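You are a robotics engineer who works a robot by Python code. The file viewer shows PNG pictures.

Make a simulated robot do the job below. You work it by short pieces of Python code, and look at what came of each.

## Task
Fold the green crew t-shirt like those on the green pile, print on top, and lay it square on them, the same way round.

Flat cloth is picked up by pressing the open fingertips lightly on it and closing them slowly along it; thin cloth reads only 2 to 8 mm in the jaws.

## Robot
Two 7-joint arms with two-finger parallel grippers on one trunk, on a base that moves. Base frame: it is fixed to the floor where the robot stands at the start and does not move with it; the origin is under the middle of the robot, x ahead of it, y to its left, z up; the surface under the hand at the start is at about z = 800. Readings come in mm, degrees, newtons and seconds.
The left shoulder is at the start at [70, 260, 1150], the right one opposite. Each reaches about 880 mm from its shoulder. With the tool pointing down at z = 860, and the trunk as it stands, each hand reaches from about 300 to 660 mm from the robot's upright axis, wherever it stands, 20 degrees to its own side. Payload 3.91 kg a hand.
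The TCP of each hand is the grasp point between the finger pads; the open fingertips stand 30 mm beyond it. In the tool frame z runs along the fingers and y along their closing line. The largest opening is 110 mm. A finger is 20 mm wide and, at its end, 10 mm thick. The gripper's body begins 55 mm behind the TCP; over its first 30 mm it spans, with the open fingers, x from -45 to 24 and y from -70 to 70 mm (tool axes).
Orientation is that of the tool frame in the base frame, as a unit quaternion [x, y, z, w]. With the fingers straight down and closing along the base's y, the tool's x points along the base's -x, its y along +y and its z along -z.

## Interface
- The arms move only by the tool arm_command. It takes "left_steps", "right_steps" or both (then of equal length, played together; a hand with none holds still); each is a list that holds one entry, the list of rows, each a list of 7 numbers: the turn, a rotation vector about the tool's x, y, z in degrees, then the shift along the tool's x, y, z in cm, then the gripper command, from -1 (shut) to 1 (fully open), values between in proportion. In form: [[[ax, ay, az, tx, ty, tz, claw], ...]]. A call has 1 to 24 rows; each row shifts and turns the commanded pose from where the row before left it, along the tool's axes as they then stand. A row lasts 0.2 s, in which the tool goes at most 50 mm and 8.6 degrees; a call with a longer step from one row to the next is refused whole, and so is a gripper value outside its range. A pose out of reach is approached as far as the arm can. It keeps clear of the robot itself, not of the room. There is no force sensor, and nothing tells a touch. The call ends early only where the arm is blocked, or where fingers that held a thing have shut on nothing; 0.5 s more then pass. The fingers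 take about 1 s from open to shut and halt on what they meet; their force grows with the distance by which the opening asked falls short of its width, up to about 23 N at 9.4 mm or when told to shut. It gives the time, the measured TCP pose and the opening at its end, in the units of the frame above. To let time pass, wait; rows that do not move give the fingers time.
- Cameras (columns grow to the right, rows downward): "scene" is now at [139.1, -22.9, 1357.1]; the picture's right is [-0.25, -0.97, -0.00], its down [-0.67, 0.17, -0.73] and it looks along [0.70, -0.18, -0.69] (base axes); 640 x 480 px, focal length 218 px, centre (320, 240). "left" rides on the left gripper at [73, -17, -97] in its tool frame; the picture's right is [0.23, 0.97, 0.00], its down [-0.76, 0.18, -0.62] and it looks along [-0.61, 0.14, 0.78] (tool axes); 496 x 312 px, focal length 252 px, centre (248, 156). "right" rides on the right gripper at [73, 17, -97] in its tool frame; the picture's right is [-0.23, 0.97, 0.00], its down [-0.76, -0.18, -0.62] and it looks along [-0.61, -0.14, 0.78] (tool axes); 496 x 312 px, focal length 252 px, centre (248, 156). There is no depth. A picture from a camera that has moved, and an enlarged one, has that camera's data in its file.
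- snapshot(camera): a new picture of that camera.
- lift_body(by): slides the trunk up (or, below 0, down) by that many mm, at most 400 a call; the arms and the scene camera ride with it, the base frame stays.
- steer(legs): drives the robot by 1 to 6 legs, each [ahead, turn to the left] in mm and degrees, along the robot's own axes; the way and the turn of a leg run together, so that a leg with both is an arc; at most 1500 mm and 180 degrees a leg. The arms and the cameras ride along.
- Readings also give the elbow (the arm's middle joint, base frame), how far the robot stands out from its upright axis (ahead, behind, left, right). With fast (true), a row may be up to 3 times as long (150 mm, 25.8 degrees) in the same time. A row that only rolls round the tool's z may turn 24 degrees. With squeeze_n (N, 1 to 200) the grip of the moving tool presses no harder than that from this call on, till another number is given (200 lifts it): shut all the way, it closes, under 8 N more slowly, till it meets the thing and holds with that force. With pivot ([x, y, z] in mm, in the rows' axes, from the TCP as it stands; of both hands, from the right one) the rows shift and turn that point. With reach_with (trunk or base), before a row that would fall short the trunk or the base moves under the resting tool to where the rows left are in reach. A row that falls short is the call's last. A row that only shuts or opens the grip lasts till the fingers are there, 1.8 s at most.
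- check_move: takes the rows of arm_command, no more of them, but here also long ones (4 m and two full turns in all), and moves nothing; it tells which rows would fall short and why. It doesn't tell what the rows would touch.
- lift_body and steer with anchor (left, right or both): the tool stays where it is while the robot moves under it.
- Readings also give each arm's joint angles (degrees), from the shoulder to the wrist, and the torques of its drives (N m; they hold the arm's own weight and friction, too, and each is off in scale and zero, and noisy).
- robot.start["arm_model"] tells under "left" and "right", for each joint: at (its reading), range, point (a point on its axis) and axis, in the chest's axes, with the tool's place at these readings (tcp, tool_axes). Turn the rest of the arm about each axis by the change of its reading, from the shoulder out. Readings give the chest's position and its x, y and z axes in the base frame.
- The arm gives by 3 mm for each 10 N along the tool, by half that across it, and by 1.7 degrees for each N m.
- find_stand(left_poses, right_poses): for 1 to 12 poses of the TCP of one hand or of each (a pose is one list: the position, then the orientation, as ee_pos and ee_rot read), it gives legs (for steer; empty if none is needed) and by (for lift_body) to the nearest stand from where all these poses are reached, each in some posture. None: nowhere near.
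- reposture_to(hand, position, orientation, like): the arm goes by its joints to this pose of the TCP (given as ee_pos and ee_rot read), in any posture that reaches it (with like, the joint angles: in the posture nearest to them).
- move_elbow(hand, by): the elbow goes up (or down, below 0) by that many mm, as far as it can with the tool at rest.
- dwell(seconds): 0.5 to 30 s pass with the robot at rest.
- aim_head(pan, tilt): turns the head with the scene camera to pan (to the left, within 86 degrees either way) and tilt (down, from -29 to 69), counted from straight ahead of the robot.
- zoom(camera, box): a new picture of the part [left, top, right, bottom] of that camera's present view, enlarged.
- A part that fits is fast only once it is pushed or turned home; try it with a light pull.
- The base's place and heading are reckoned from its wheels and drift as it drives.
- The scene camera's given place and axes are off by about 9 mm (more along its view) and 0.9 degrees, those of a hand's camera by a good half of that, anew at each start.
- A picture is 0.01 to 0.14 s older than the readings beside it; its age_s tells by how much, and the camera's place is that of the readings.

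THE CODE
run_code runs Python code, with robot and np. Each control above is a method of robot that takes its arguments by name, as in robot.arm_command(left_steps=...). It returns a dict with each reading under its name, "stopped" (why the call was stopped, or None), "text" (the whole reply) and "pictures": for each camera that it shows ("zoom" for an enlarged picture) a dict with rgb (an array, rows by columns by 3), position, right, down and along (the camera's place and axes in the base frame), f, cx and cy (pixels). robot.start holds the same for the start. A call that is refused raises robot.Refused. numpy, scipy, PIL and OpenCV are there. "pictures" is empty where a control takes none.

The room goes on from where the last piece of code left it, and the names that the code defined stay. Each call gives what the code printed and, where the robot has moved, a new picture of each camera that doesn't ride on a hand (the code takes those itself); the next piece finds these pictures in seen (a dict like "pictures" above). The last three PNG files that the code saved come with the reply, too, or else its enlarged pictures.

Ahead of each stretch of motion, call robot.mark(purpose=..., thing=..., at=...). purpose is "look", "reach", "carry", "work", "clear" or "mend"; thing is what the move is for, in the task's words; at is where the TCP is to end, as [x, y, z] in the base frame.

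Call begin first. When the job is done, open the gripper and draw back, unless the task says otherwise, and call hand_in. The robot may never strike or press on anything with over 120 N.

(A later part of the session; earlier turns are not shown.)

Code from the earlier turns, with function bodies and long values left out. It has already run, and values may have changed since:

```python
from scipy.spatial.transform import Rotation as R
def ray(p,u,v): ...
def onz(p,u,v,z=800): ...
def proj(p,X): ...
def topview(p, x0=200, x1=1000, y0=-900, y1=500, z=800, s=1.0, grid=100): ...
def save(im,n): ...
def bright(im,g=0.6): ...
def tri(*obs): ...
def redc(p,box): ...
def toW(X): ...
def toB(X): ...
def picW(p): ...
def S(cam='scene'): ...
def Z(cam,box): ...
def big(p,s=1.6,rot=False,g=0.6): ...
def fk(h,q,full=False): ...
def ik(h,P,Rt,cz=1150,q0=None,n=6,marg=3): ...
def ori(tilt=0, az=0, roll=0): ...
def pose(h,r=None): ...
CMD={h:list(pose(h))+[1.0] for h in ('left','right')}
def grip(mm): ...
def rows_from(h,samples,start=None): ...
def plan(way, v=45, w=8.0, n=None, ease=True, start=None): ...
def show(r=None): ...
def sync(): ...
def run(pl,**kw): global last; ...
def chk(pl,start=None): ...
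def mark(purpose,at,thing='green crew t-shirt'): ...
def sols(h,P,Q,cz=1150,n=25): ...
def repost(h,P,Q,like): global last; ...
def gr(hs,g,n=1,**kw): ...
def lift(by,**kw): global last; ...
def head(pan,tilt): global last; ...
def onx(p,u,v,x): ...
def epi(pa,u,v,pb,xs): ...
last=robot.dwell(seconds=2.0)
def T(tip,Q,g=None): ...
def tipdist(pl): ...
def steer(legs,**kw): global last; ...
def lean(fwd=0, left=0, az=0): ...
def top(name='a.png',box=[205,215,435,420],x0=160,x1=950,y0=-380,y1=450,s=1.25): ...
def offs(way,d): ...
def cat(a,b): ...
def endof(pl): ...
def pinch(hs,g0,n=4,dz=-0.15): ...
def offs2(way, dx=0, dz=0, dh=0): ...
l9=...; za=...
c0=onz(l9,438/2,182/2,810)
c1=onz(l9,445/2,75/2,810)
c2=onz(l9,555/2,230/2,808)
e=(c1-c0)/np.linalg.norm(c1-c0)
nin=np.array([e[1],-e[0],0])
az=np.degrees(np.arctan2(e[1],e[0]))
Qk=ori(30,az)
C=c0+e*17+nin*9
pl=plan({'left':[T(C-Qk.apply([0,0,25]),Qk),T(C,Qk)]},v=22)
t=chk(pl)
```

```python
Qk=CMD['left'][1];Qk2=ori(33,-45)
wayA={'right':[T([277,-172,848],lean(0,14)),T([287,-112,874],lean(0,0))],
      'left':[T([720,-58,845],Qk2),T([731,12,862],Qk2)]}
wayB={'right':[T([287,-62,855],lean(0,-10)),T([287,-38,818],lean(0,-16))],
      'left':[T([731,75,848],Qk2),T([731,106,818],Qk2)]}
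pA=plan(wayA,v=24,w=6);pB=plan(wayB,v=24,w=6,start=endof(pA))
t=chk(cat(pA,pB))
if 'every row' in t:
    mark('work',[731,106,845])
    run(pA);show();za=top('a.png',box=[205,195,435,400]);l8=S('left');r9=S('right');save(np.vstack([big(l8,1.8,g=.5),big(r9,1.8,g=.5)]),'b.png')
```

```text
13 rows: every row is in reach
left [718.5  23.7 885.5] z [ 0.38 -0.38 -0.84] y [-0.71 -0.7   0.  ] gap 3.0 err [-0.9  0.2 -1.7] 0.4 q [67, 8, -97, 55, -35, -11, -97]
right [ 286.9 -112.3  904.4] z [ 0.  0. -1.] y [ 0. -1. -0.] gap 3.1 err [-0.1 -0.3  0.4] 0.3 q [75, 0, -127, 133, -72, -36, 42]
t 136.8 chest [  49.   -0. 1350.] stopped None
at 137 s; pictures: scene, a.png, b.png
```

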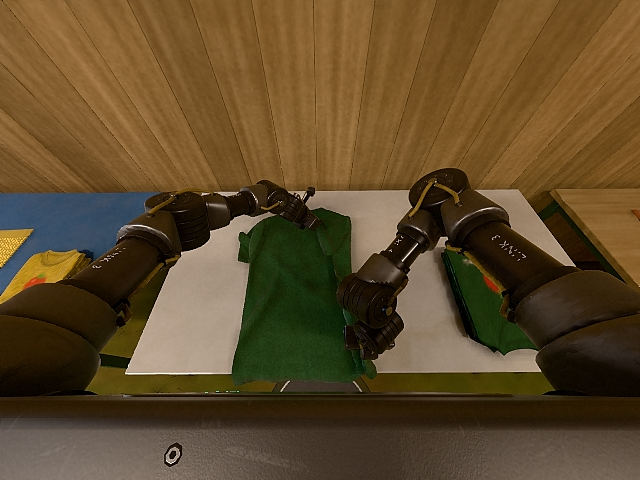

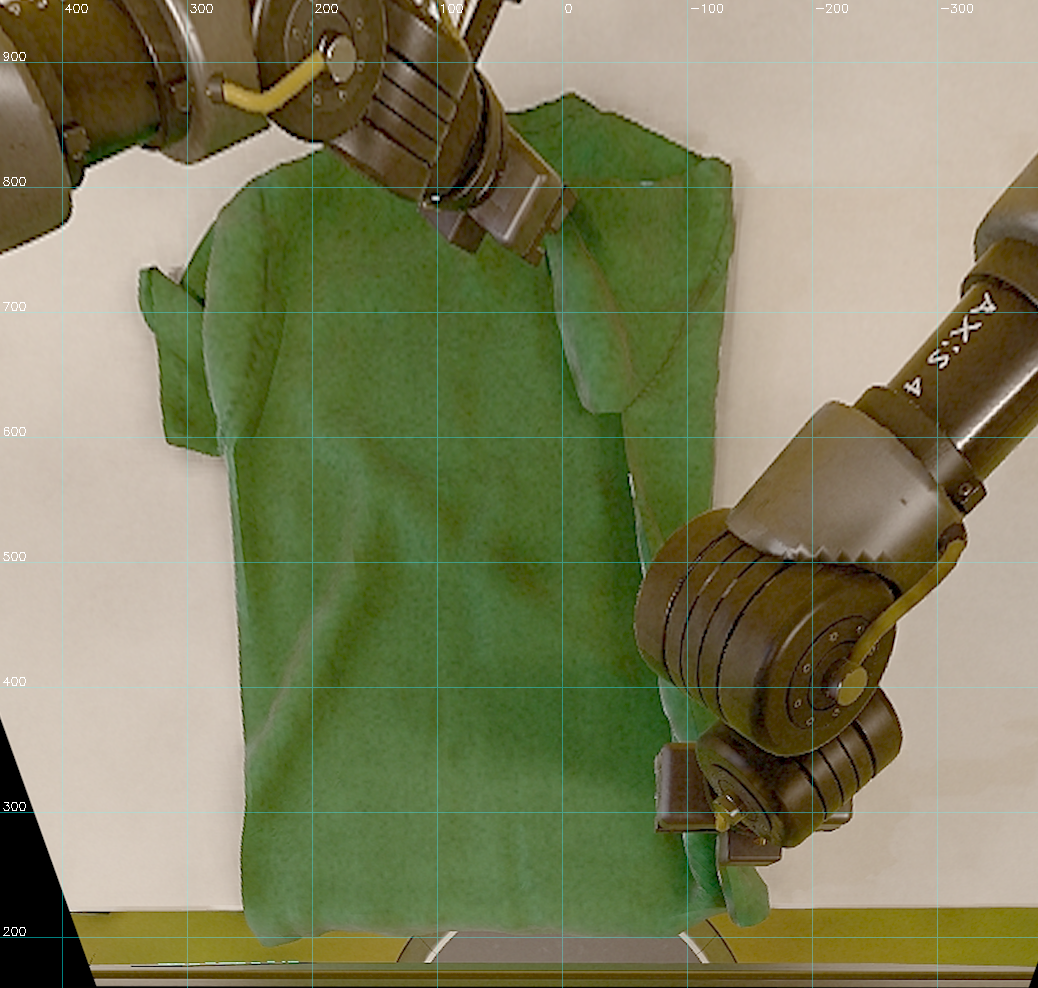

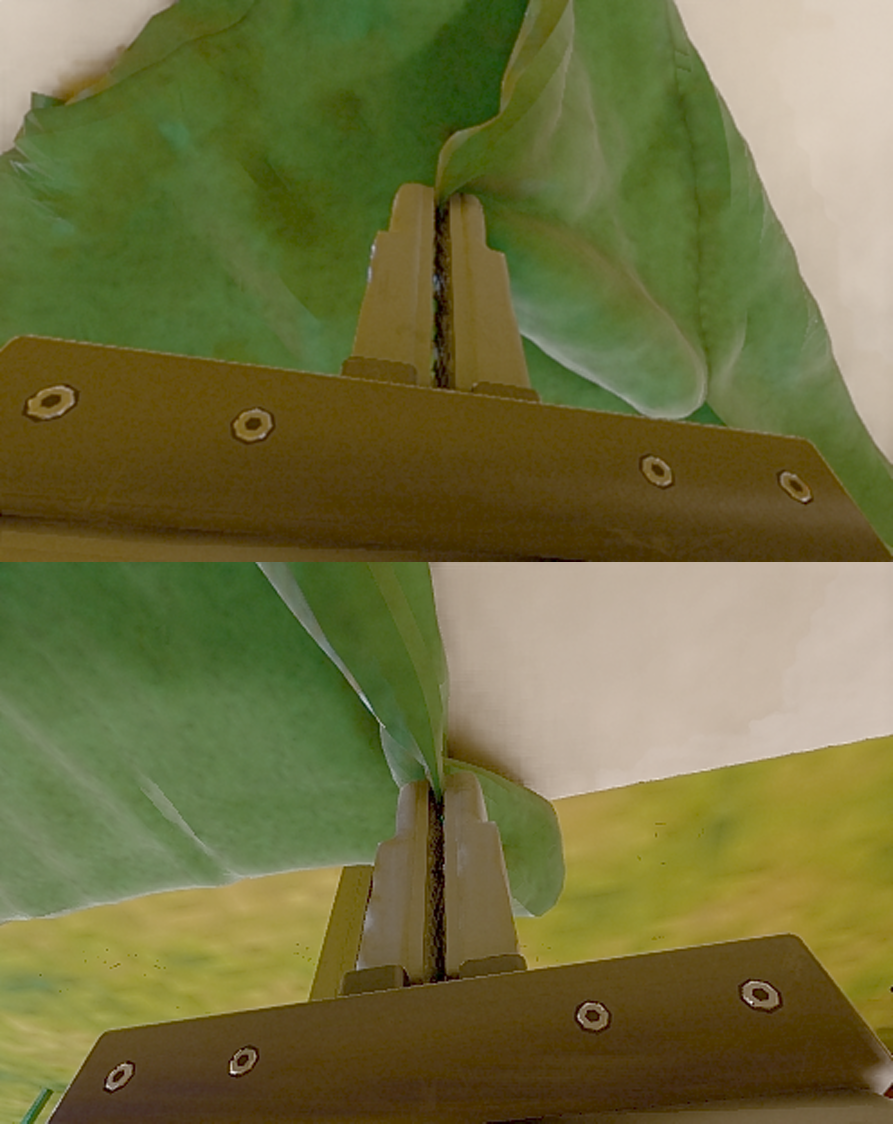

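```python
wayB={'right':[T([287,-62,858],lean(0,-10)),T([287,-38,822],lean(0,-16))],
      'left':[T([726,68,848],Qk2),T([722,96,818],Qk2)]}
pB=plan(wayB,v=22,w=6)
run(pB);show();za=top('a.png',box=[205,195,435,400]);l8=S('left');r9=S('right');save(np.vstack([big(l8,1.8,g=.5),big(r9,1.8,g=.5)]),'b.png')
```

```text
left [708.9 107.6 842.5] z [ 0.38 -0.38 -0.84] y [-0.71 -0.71 -0.  ] gap 3.0 err [-1.6  0.1 -0.7] 0.3 q [63, 17, -99, 57, -29, -7, -102]
right [285.7 -29.7 851.4] z [ 0.   -0.27 -0.96] y [ 0.   -0.96  0.27] gap 3.1 err [-1.3 -0.   0.6] 0.3 q [70, -21, -130, 104, -76, -16, 40]
t 142.7 chest [  49.   -0. 1350.] stopped None
at 143 s; pictures: scene, a.png, b.png
```

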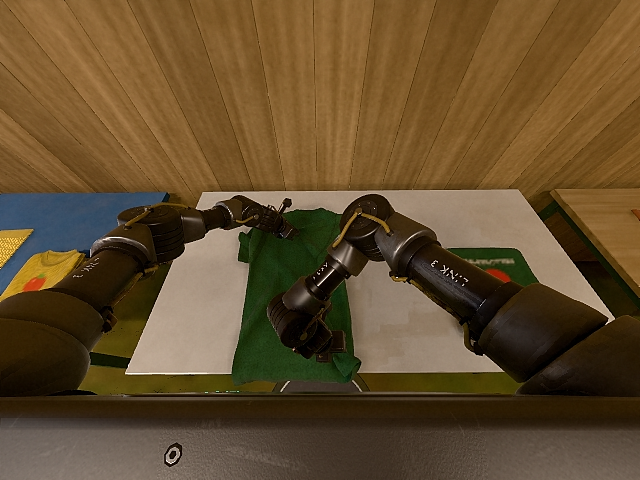

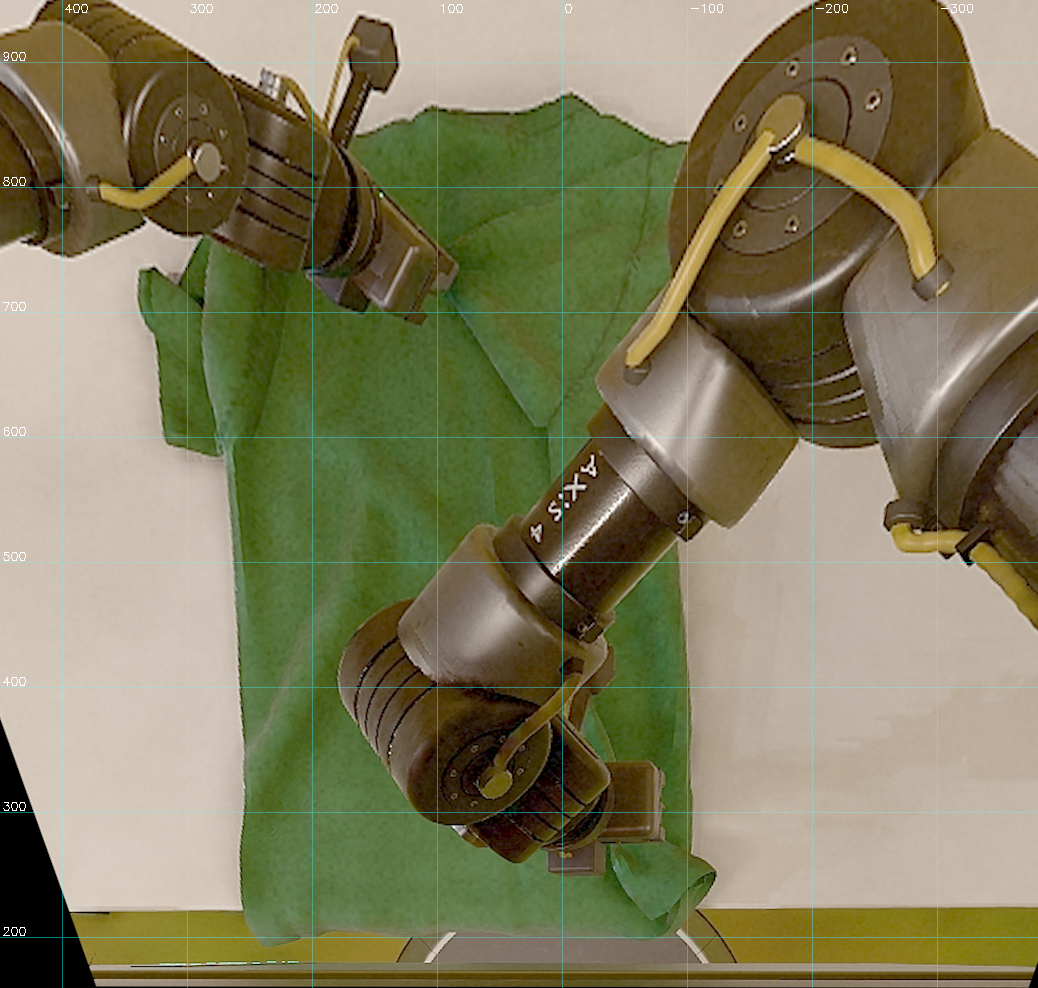

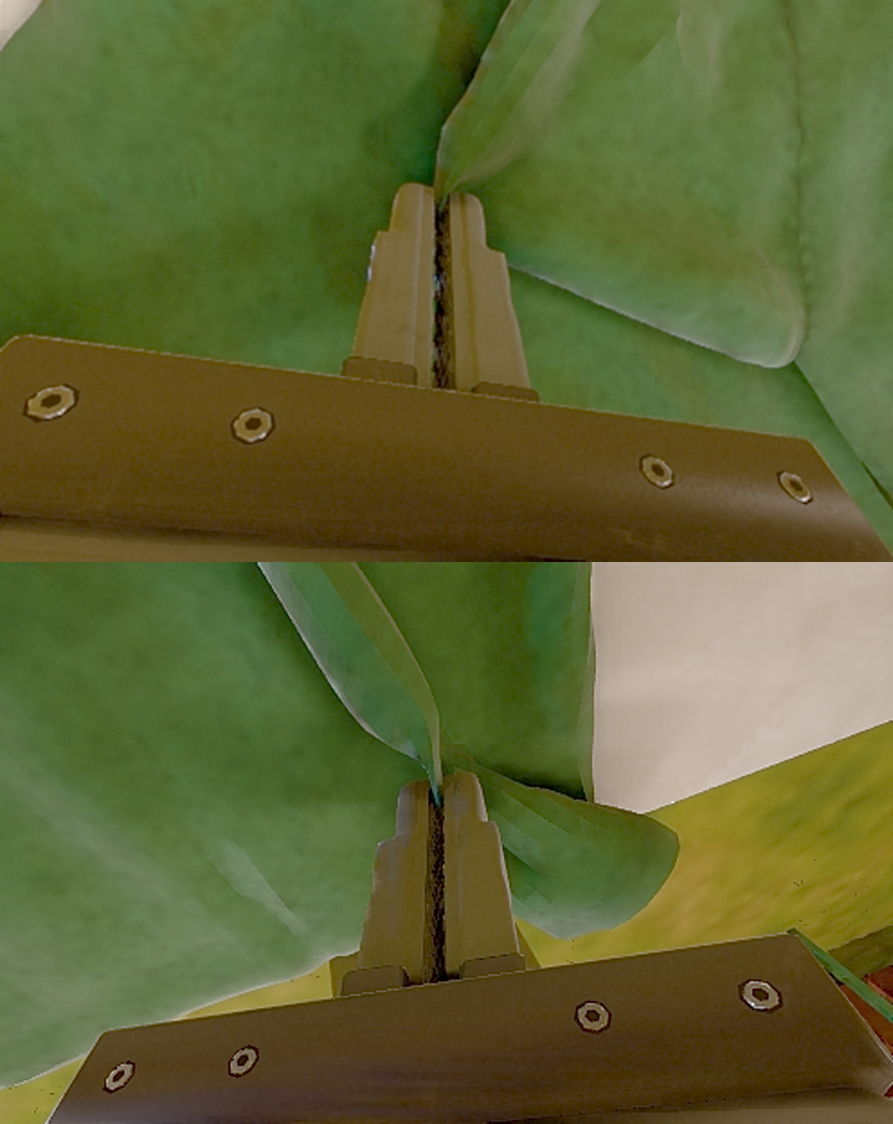

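```python
mark('clear',[690,300,900])
Pl,Ql,_=CMD['left'];Pr,Qr,_=CMD['right']
run({'left':[(Pl+[0,0,.3],Ql,grip(16)),(Pl+[0,0,1],Ql,grip(30)),(Pl+[0,1,4],Ql,grip(30))],'right':[(Pr+[0,0,-1],Qr,grip(16)),(Pr+[0,1,-2],Qr,grip(32)),(Pr+[0,3,-2],Qr,grip(32))]})
pl=plan({'left':[T([705,125,862],Ql,grip(36)),T([655,305,875],ori(24,0),grip(44))],'right':[T([287,-32,868],lean(0,-10),grip(36)),T([245,-85,875],lean(0,22),grip(40))]},v=40)
t=chk(pl)
if 'every row' in t:
    run(pl);show();za=top('a.png',box=[205,195,435,400]);l8=S('left');r9=S('right');save(big(l8,2,g=.5),'b.png');save(big(r9,2,g=.45),'c.png')
```

```text
9 rows: every row is in reach
left [642.1 304.7 902.7] z [ 0.4   0.   -0.91] y [-0. -1. -0.] gap 43.0 err [-0.7 -0.3  0.3] 0.4 q [64, 41, -89, 88, -52, -34, -56]
right [245.3 -96.1 902.7] z [-0.    0.37 -0.93] y [ 0.   -0.93 -0.37] gap 39.1 err [ 0.3  0.2 -0.1] 0.2 q [60, 23, -120, 138, -49, -55, 2]
t 146.9 chest [4.900e+01 1.000e+00 1.351e+03] stopped None
at 147 s; pictures: scene, a.png, b.png, c.png
```

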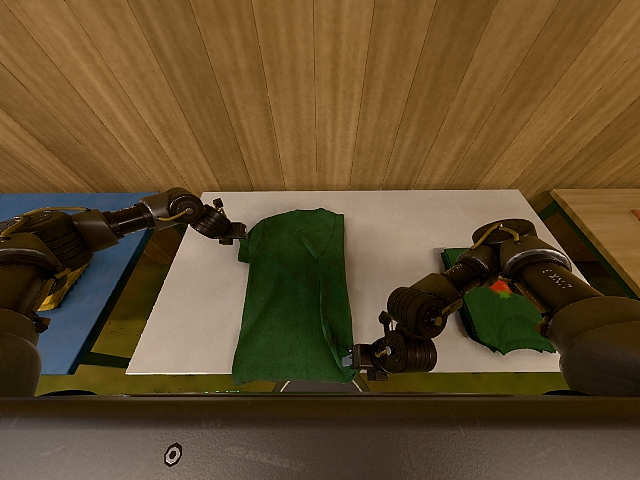

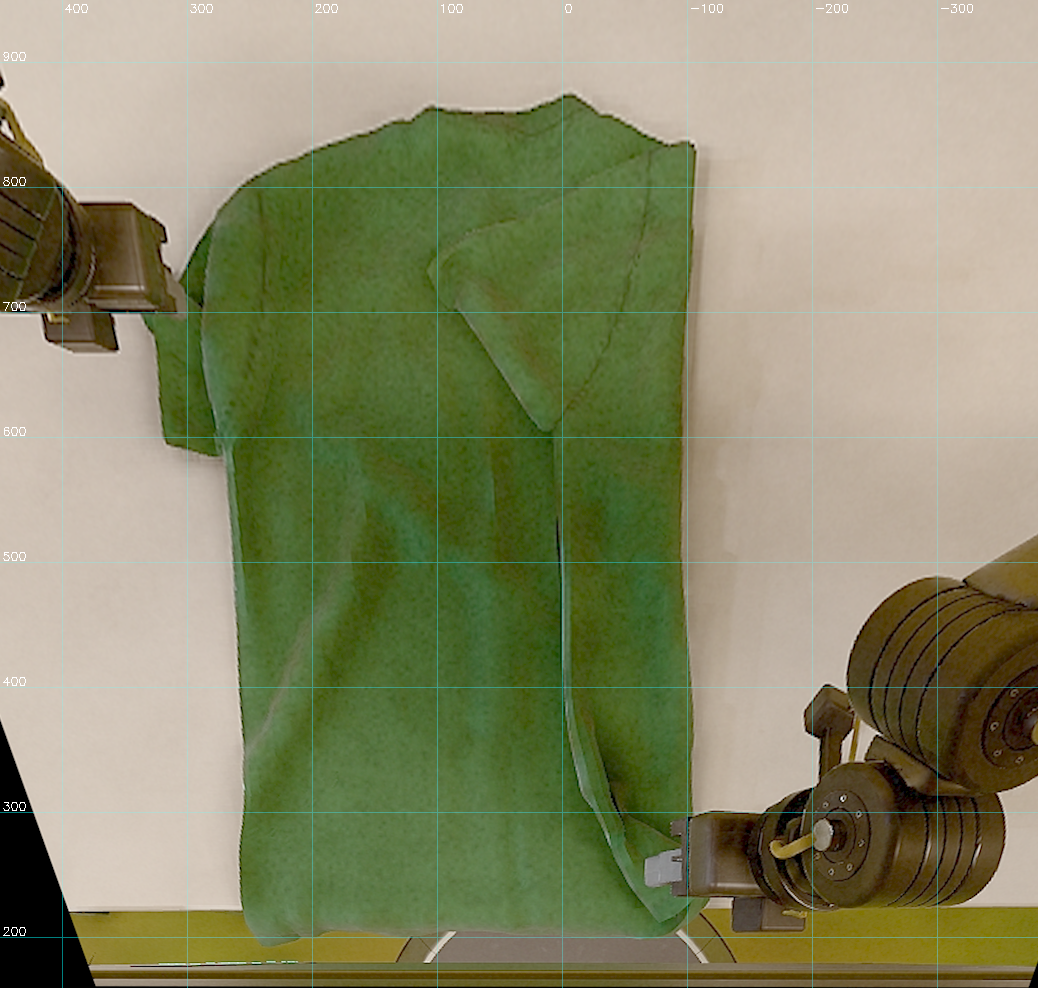

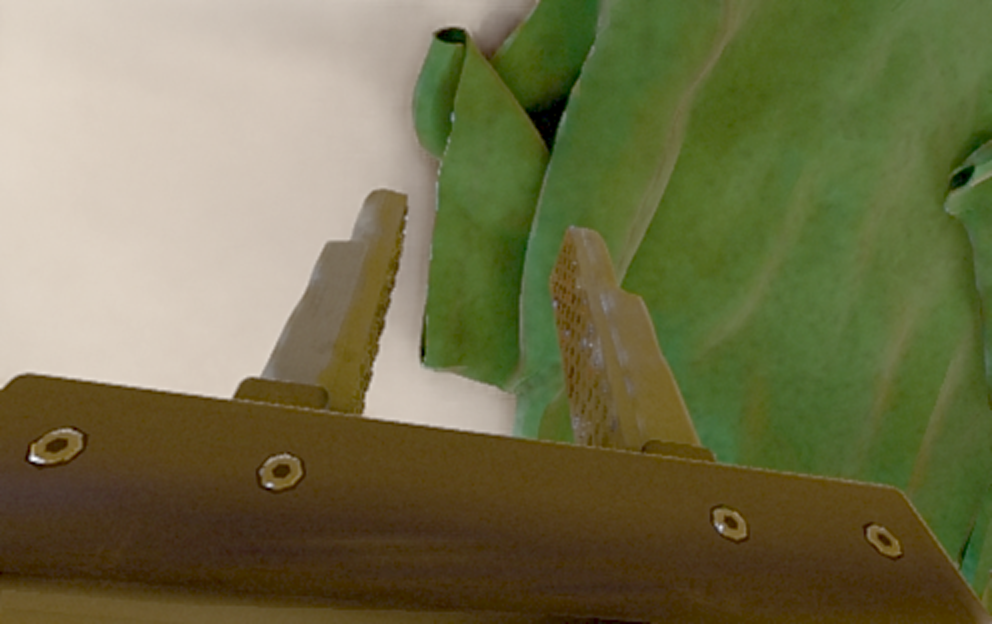

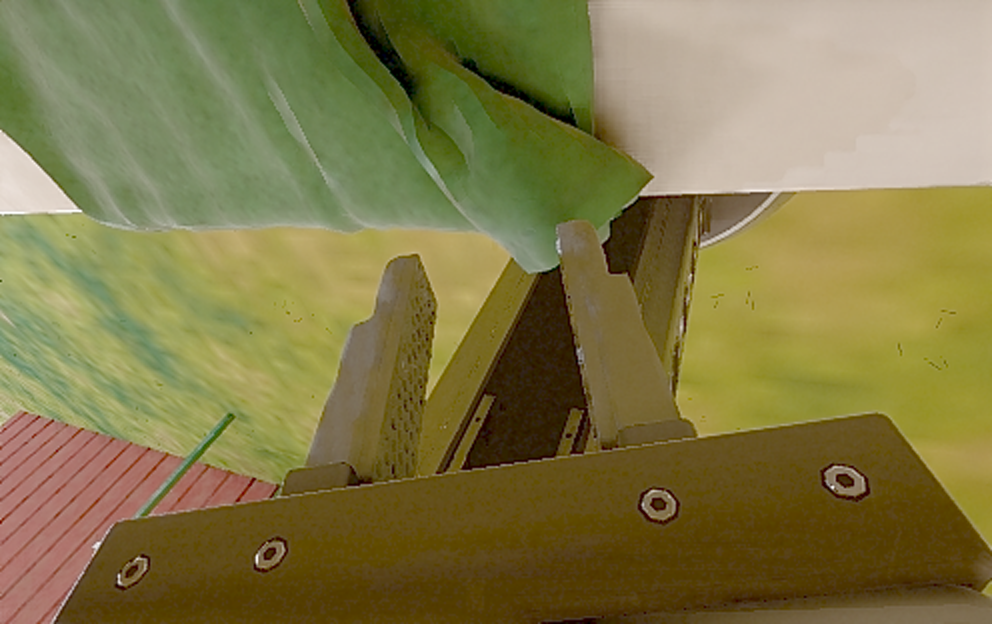

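```python
for a in [(465,40),(440,170),(428,290),(422,365),(545,170),(520,300),(510,390)]: print('L',a,onz(l8,a[0]/2,a[1]/2,804).round())
zr=Z('right',[170,0,350,150]);save(big(zr,2,g=.4),'a.png')
zs=Z('scene',[310,320,390,395]);save(big(zs,1.5,g=.4),'b.png')
```

```text
L (465, 40) [720. 324. 804.]
L (440, 170) [670. 325. 804.]
L (428, 290) [620. 321. 804.]
L (422, 365) [585. 318. 804.]
L (545, 170) [680. 282. 804.]
L (520, 300) [623. 280. 804.]
L (510, 390) [580. 275. 804.]
at 147 s; pictures: a.png, b.png
```

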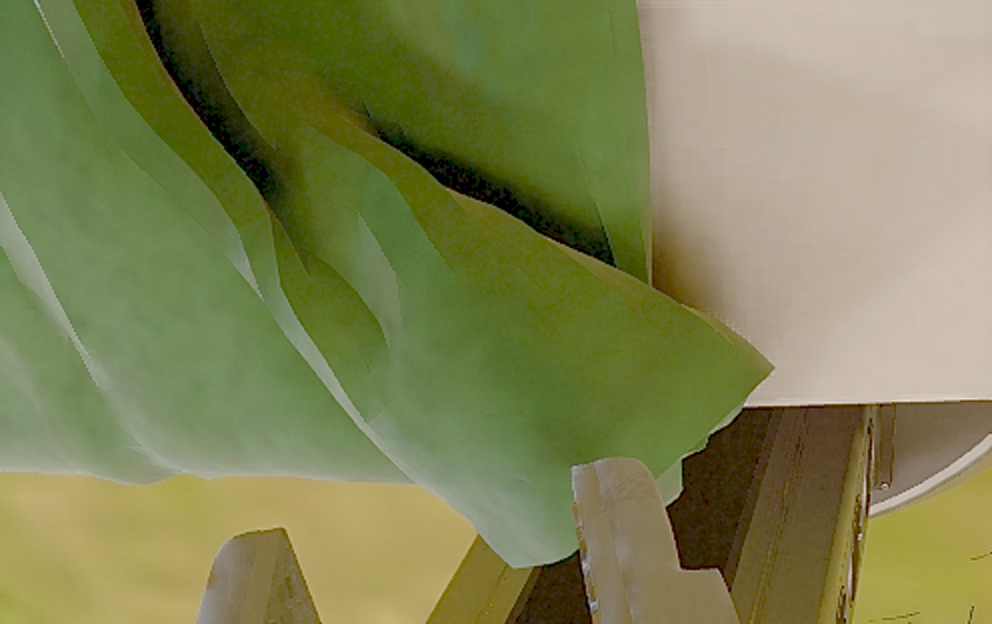

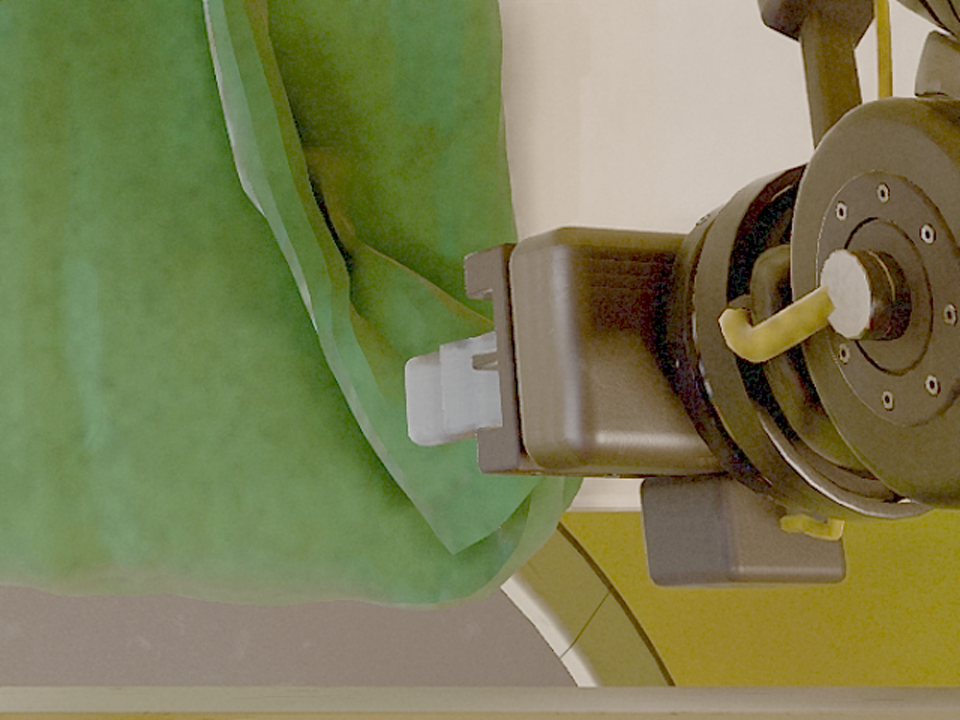

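```python
K,e_=tri((zs,453/1.5,553/1.5),(zr,515/2,567/2));print(K,e_)
for x in (390,350):
    pass
# seam points: follow the scene ray through heights and see where they land in the hand picture
for a in [(390,472),(345,395)]:
    print(a,[(zz,onz(zs,a[0]/1.5,a[1]/1.5,zz).round().tolist(),(proj(zr,onz(zs,a[0]/1.5,a[1]/1.5,zz))*2).round().tolist()) for zz in (805,815,825,835)])
show()
```

```text
[209.7 -74.7 841.6] [1.3, 1.3]
(390, 472) [(805, [233.0, -60.0, 805.0], [478.0, 359.0]), (815, [232.0, -59.0, 815.0], [458.0, 386.0]), (825, [231.0, -58.0, 825.0], [436.0, 415.0]), (835, [231.0, -57.0, 835.0], [412.0, 446.0])]
(345, 395) [(805, [253.0, -47.0, 805.0], [396.0, 264.0]), (815, [252.0, -47.0, 815.0], [374.0, 290.0]), (825, [251.0, -46.0, 825.0], [349.0, 319.0]), (835, [250.0, -45.0, 835.0], [324.0, 349.0])]
left [642.1 304.7 902.7] z [ 0.4   0.   -0.91] y [-0. -1. -0.] gap 43.0 err [-0.7 -0.3  0.3] 0.4 q [64, 41, -89, 88, -52, -34, -56]
right [245.3 -96.1 902.7] z [-0.    0.37 -0.93] y [ 0.   -0.93 -0.37] gap 39.1 err [ 0.3  0.2 -0.1] 0.2 q [60, 23, -120, 138, -49, -55, 2]
t 146.9 chest [4.900e+01 1.000e+00 1.351e+03] stopped None
at 147 s; pictures: none, as the robot has not moved
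```

```python
Qr=ori(0,40);Ql=ori(24,0)
mark('reach',[662,319,832])
pl=plan({'right':[T([229,-70,858],Qr,grip(42)),T([229,-70,820],Qr,grip(42))],'left':[T([665,319,835],Ql,grip(34)),T([675,319,804.5],Ql,grip(34))]},v=25)
t=chk(pl)
if 'every row' in t:
    run(pl);l8=S('left');r9=S('right')
    pinch(['left','right'],36);show()
    l9=S('left');r10=S('right')
    save(np.vstack([np.hstack([big(l8,1.2,g=.5),big(r9,1.2,g=.5)]),np.hstack([big(l9,1.2,g=.5),big(r10,1.2,g=.5)])]),'a.png')
```

```text
9 rows: every row is in reach
left [661.7 317.8 833.1] z [ 0.4  -0.   -0.92] y [-0. -1.  0.] gap 3.8 err [-1.1 -1.2  1.3] 0.3 q [59, 37, -91, 72, -40, -28, -67]
right [228.  -70.6 849.4] z [ 0.  0. -1.] y [ 0.64 -0.76  0.  ] gap 0.0 err [-1.  -0.6 -0.5] 0.2 q [65, -12, -134, 123, -70, -41, 7]
t 151.9 chest [  49.   -0. 1350.] stopped None
at 152 s; pictures: scene, a.png
```

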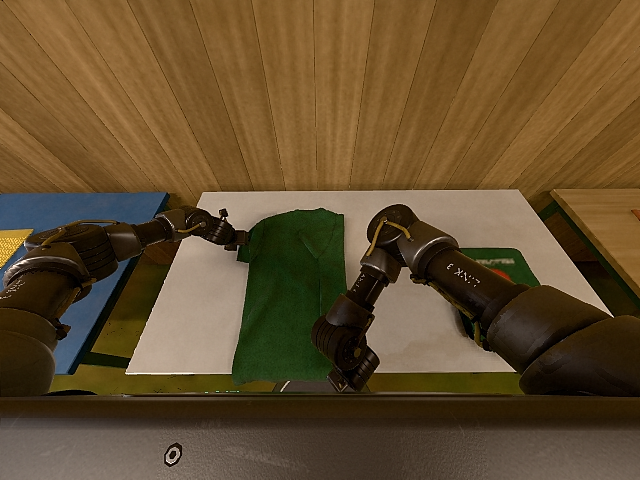

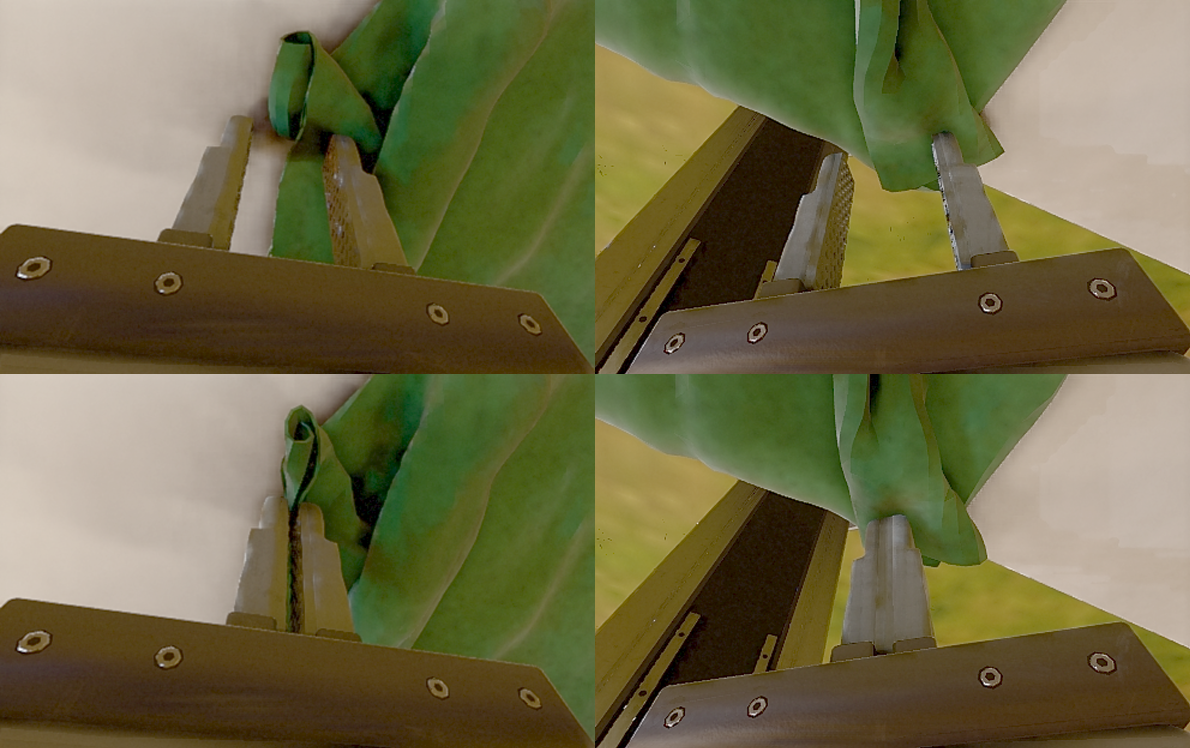

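```python
mark('work',[688,388,840])
pl=plan({'left':[T([682,345,816],Ql),T([698,388,812],Ql)],'right':[T([229,-70,845],Qr,grip(20)),T([232,-68,850],Qr,grip(42))]},v=16)
run(pl);show()
l9=S('left');r10=S('right');save(np.vstack([big(l9,1.8,g=.5),big(r10,1.8,g=.45)]),'a.png');za=top('b.png',box=[195,195,435,400],y1=500,y0=-300)
```

```text
left [685.1 388.1 839.7] z [ 0.4  -0.   -0.92] y [-0. -1.  0.] gap 3.6 err [-0.7  0.1  0.3] 0.4 q [61, 40, -91, 63, -38, -18, -75]
right [231.8 -68.4 880.5] z [ 0.  0. -1.] y [ 0.64 -0.76 -0.  ] gap 42.3 err [-0.2 -0.4  0.5] 0.2 q [69, -14, -132, 128, -73, -38, 14]
t 154.2 chest [  49.    0. 1350.] stopped None
at 154 s; pictures: scene, a.png, b.png
```

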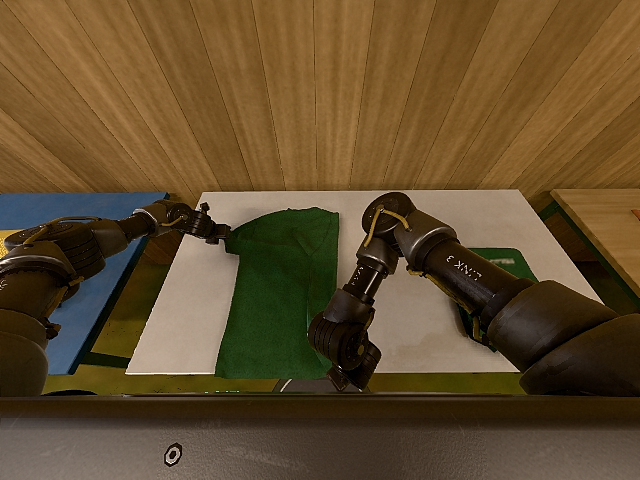

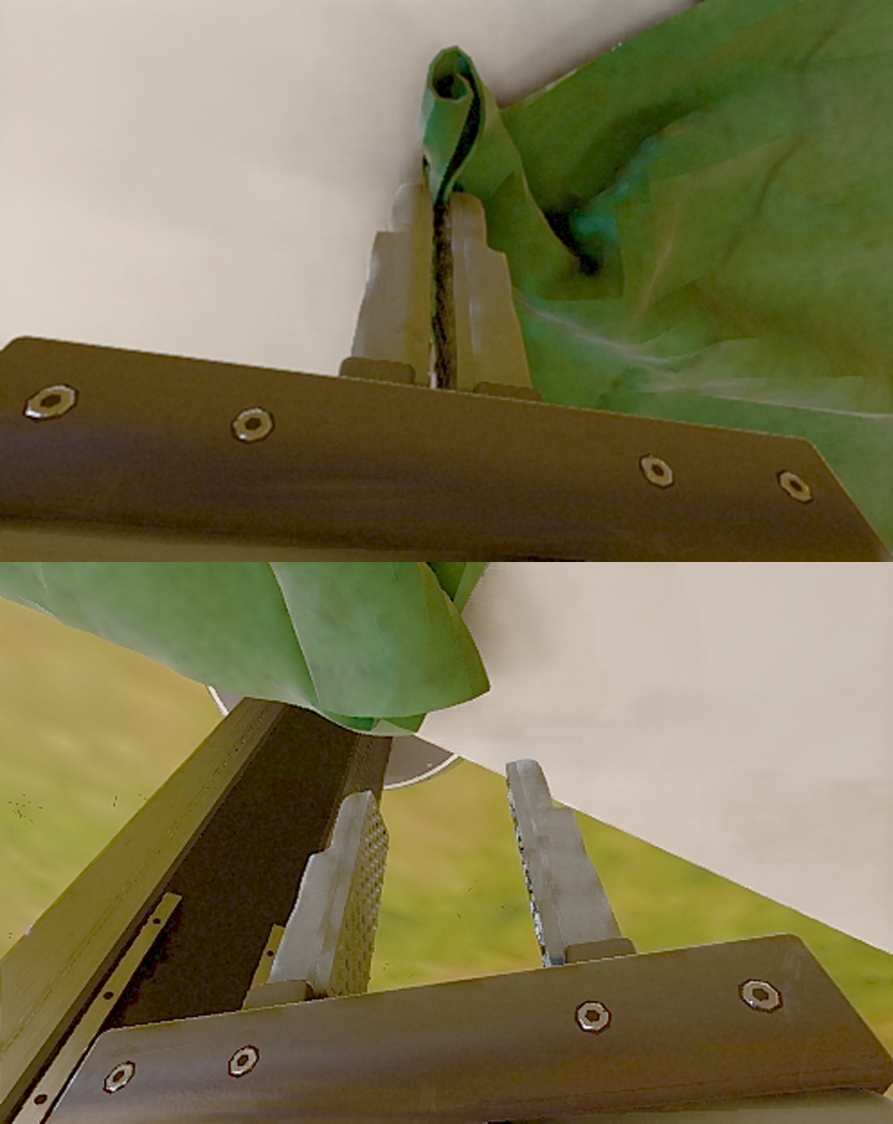

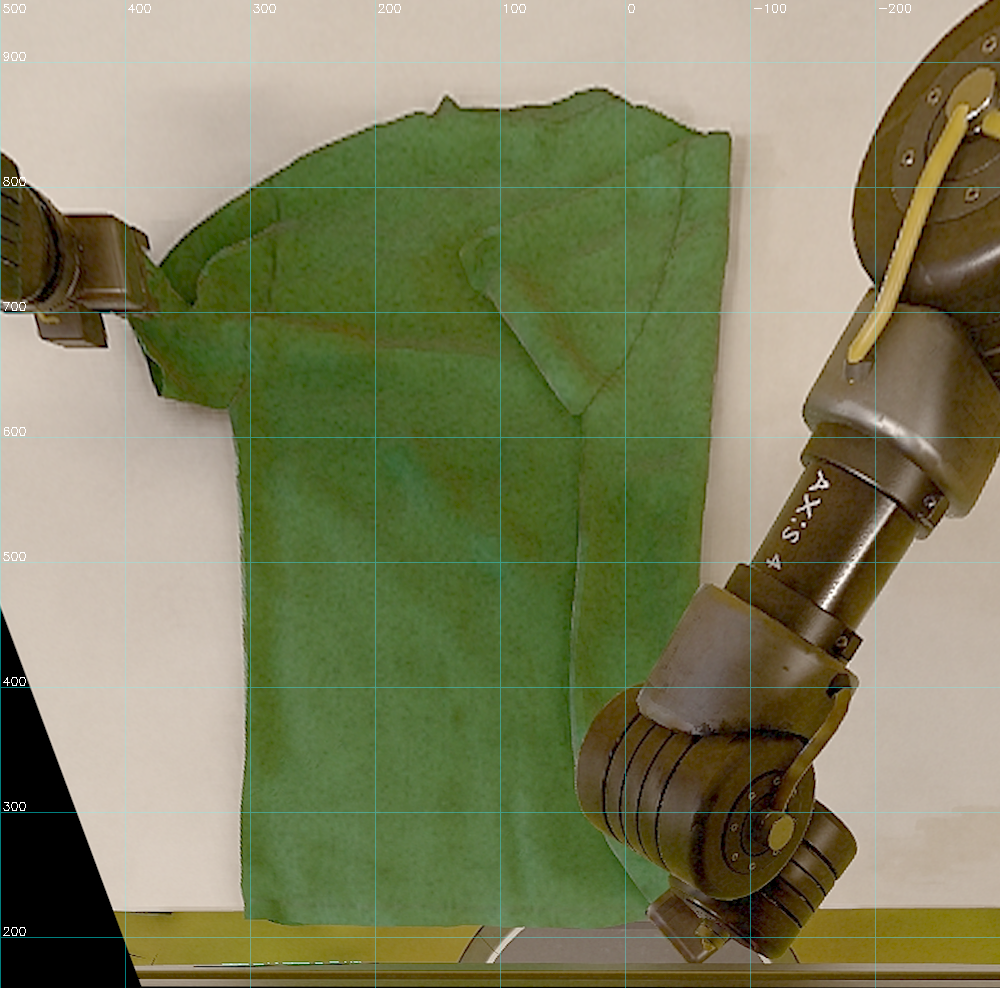

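```python
for zz in (812,822,832):
    print(zz,[onz(r10,a[0]/1.8,(a[1]-562)/1.8,zz).round().tolist() for a in [(272,565),(308,700),(345,730),(490,690)]])
zs=Z('scene',[290,320,370,395]);save(big(zs,1.4,g=.4),'b.png')
zr=Z('right',[120,0,300,110]);save(big(zr,2,g=.4),'a.png')
```

```text
812 [[255.0, 6.0, 812.0], [218.0, -16.0, 812.0], [213.0, -33.0, 812.0], [252.0, -75.0, 812.0]]
822 [[258.0, 4.0, 822.0], [223.0, -17.0, 822.0], [218.0, -33.0, 822.0], [255.0, -72.0, 822.0]]
832 [[260.0, 1.0, 832.0], [228.0, -18.0, 832.0], [223.0, -33.0, 832.0], [258.0, -70.0, 832.0]]
at 154 s; pictures: b.png, a.png
```

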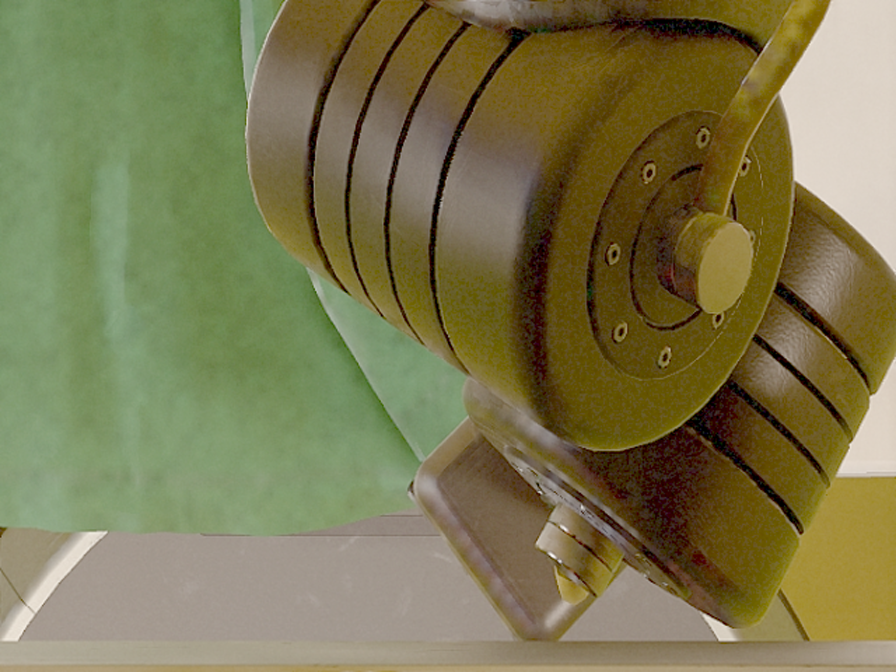

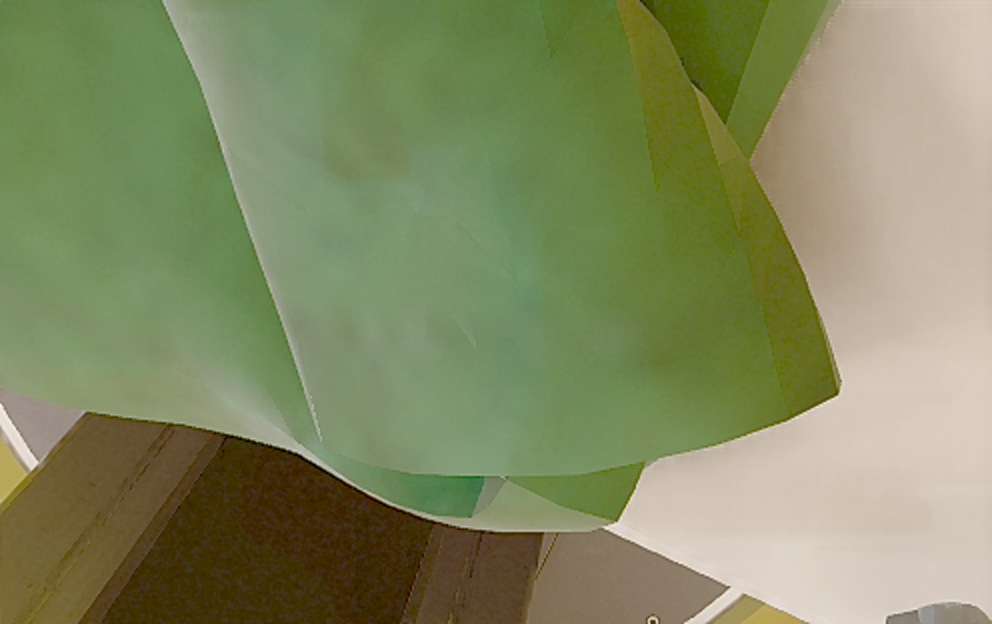

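```python
for a in [(420,462),(350,350)]:
    print(a,[(zz,onz(zs,a[0]/1.4,a[1]/1.4,zz).round().tolist(),(proj(zr,onz(zs,a[0]/1.4,a[1]/1.4,zz))*2).round().tolist()) for zz in (810,820,830,840)])
for zz in (815,825,835): print(zz,onz(zr,322/2,442/2,zz).round(),onz(zr,200/2,85/2,zz).round())
print(onz(zr,615/2,523/2,805).round(),onz(zr,835/2,5/2,803).round(),onz(zr,755/2,155/2,803).round())
```

```text
(420, 462) [(810, [226.0, -20.0, 810.0], [334.0, 369.0]), (820, [226.0, -20.0, 820.0], [311.0, 403.0]), (830, [225.0, -19.0, 830.0], [286.0, 441.0]), (840, [224.0, -19.0, 840.0], [259.0, 482.0])]
(350, 350) [(810, [258.0, 3.0, 810.0], [218.0, -6.0]), (820, [257.0, 3.0, 820.0], [187.0, 20.0]), (830, [256.0, 3.0, 830.0], [152.0, 48.0]), (840, [255.0, 3.0, 840.0], [114.0, 80.0])]
815 [219. -22. 815.] [251.   1. 815.]
825 [224. -22. 825.] [254.  -1. 825.]
835 [229. -23. 835.] [257.  -3. 835.]
[222. -59. 805.] [286. -55. 803.] [269. -55. 803.]
at 154 s; pictures: none, as the robot has not moved
```

```python
Qr=ori(0,36);mark('mend',[215,24,845])
pl=plan({'right':[T([238,-22,838],Qr,grip(42)),T([238,-22,807],Qr,grip(42))]},v=25)
run(pl);r9=S('right');pinch(['right'],42);show();r10=S('right')
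save(np.vstack([big(r9,1.8,g=.45),big(r10,1.8,g=.45)]),'a.png')
```

```text
left [685.  388.2 839.4] z [ 0.4  -0.   -0.92] y [-0. -1.  0.] gap 3.6 err [-0.8  0.2 -0. ] 0.4 q [61, 40, -91, 63, -38, -18, -75]
right [237.3 -22.3 837.8] z [-0.  0. -1.] y [ 0.59 -0.81 -0.01] gap 3.0 err [-0.7 -0.3  0.9] 0.5 q [63, -14, -129, 114, -72, -37, 4]
t 163.1 chest [  49.    0. 1350.] stopped None
at 163 s; pictures: scene, a.png
```

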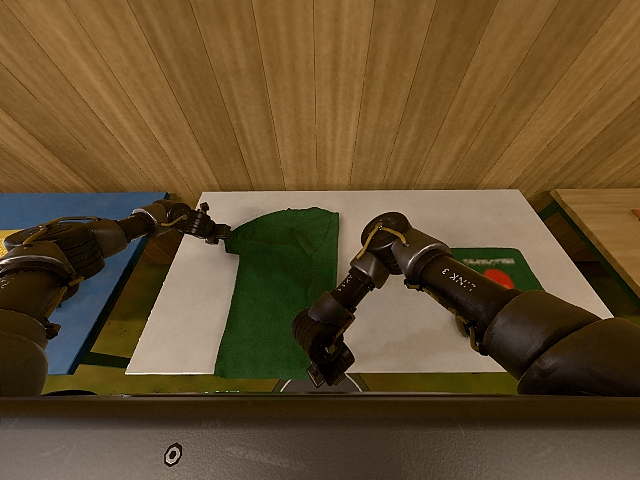

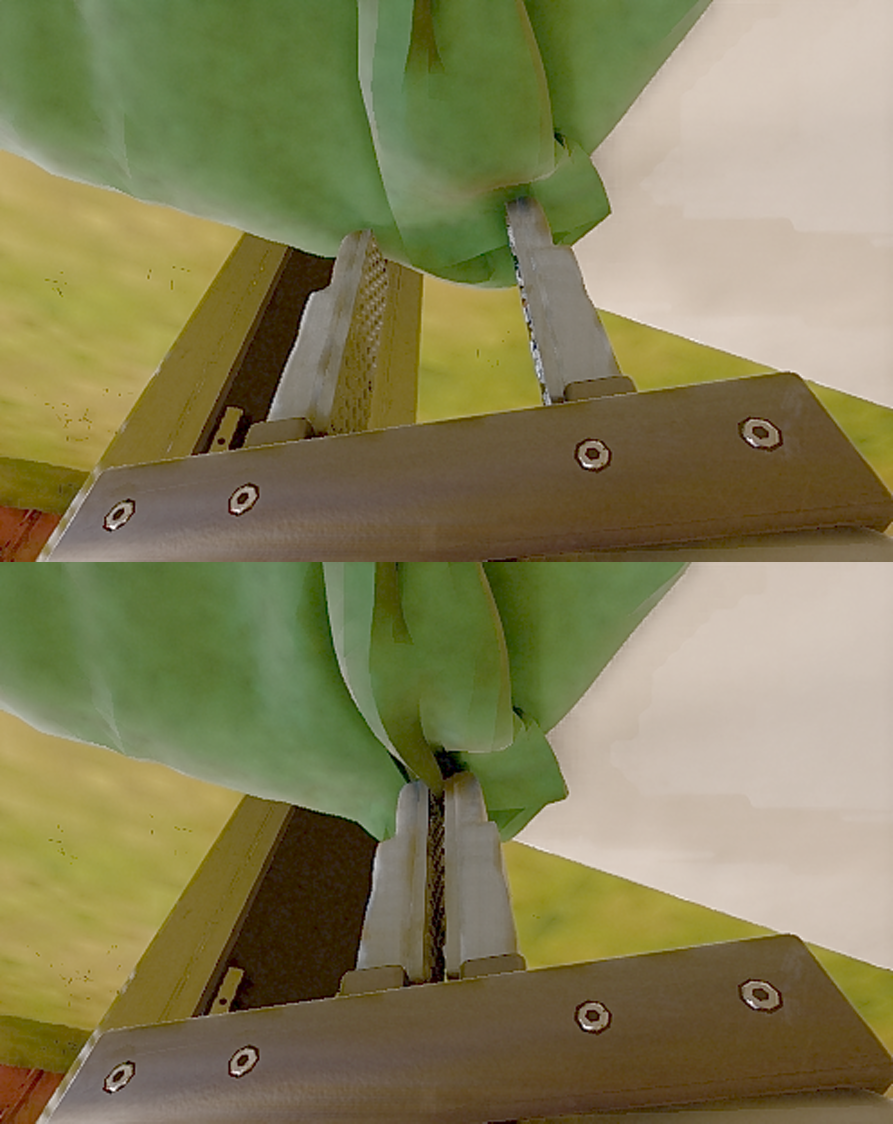

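```python
pl=plan({'right':[T([232,-14,845],ori(0,26)),T([218,10,850],ori(0,10)),T([212,22,832],ori(0,0)),T([212,25,818],ori(0,0))],
         'left':[T([698,345,895],lean(24,-10)),T([698,230,950],lean(24,0)),T([698,120,895],lean(24,6)),T([698,56,822],lean(24,10))]},v=30,w=6)
t=chk(pl)
if 'every row' in t:
    mark('work',[686,51,849])
    run(pl);show()
    l9=S('left');r10=S('right');save(np.vstack([big(l9,1.8,g=.5),big(r10,1.8,g=.45)]),'a.png');za=top('b.png',box=[195,195,435,400],y1=500,y0=-300)
```

```text
17 rows: every row is in reach
left [685.2  50.9 847.9] z [ 0.41  0.17 -0.9 ] y [ 0.04 -0.99 -0.17] gap 3.6 err [-0.6 -0.  -1.1] 0.1 q [65, -6, -98, 41, -56, -36, -48]
right [211.5  25.  848.9] z [-0.  0. -1.] y [ 0.01 -1.   -0.  ] gap 2.9 err [-0.5  0.   0.9] 0.4 q [58, -20, -124, 109, -80, -35, 45]
t 167.0 chest [  49.    0. 1351.] stopped None
at 167 s; pictures: scene, a.png, b.png
```

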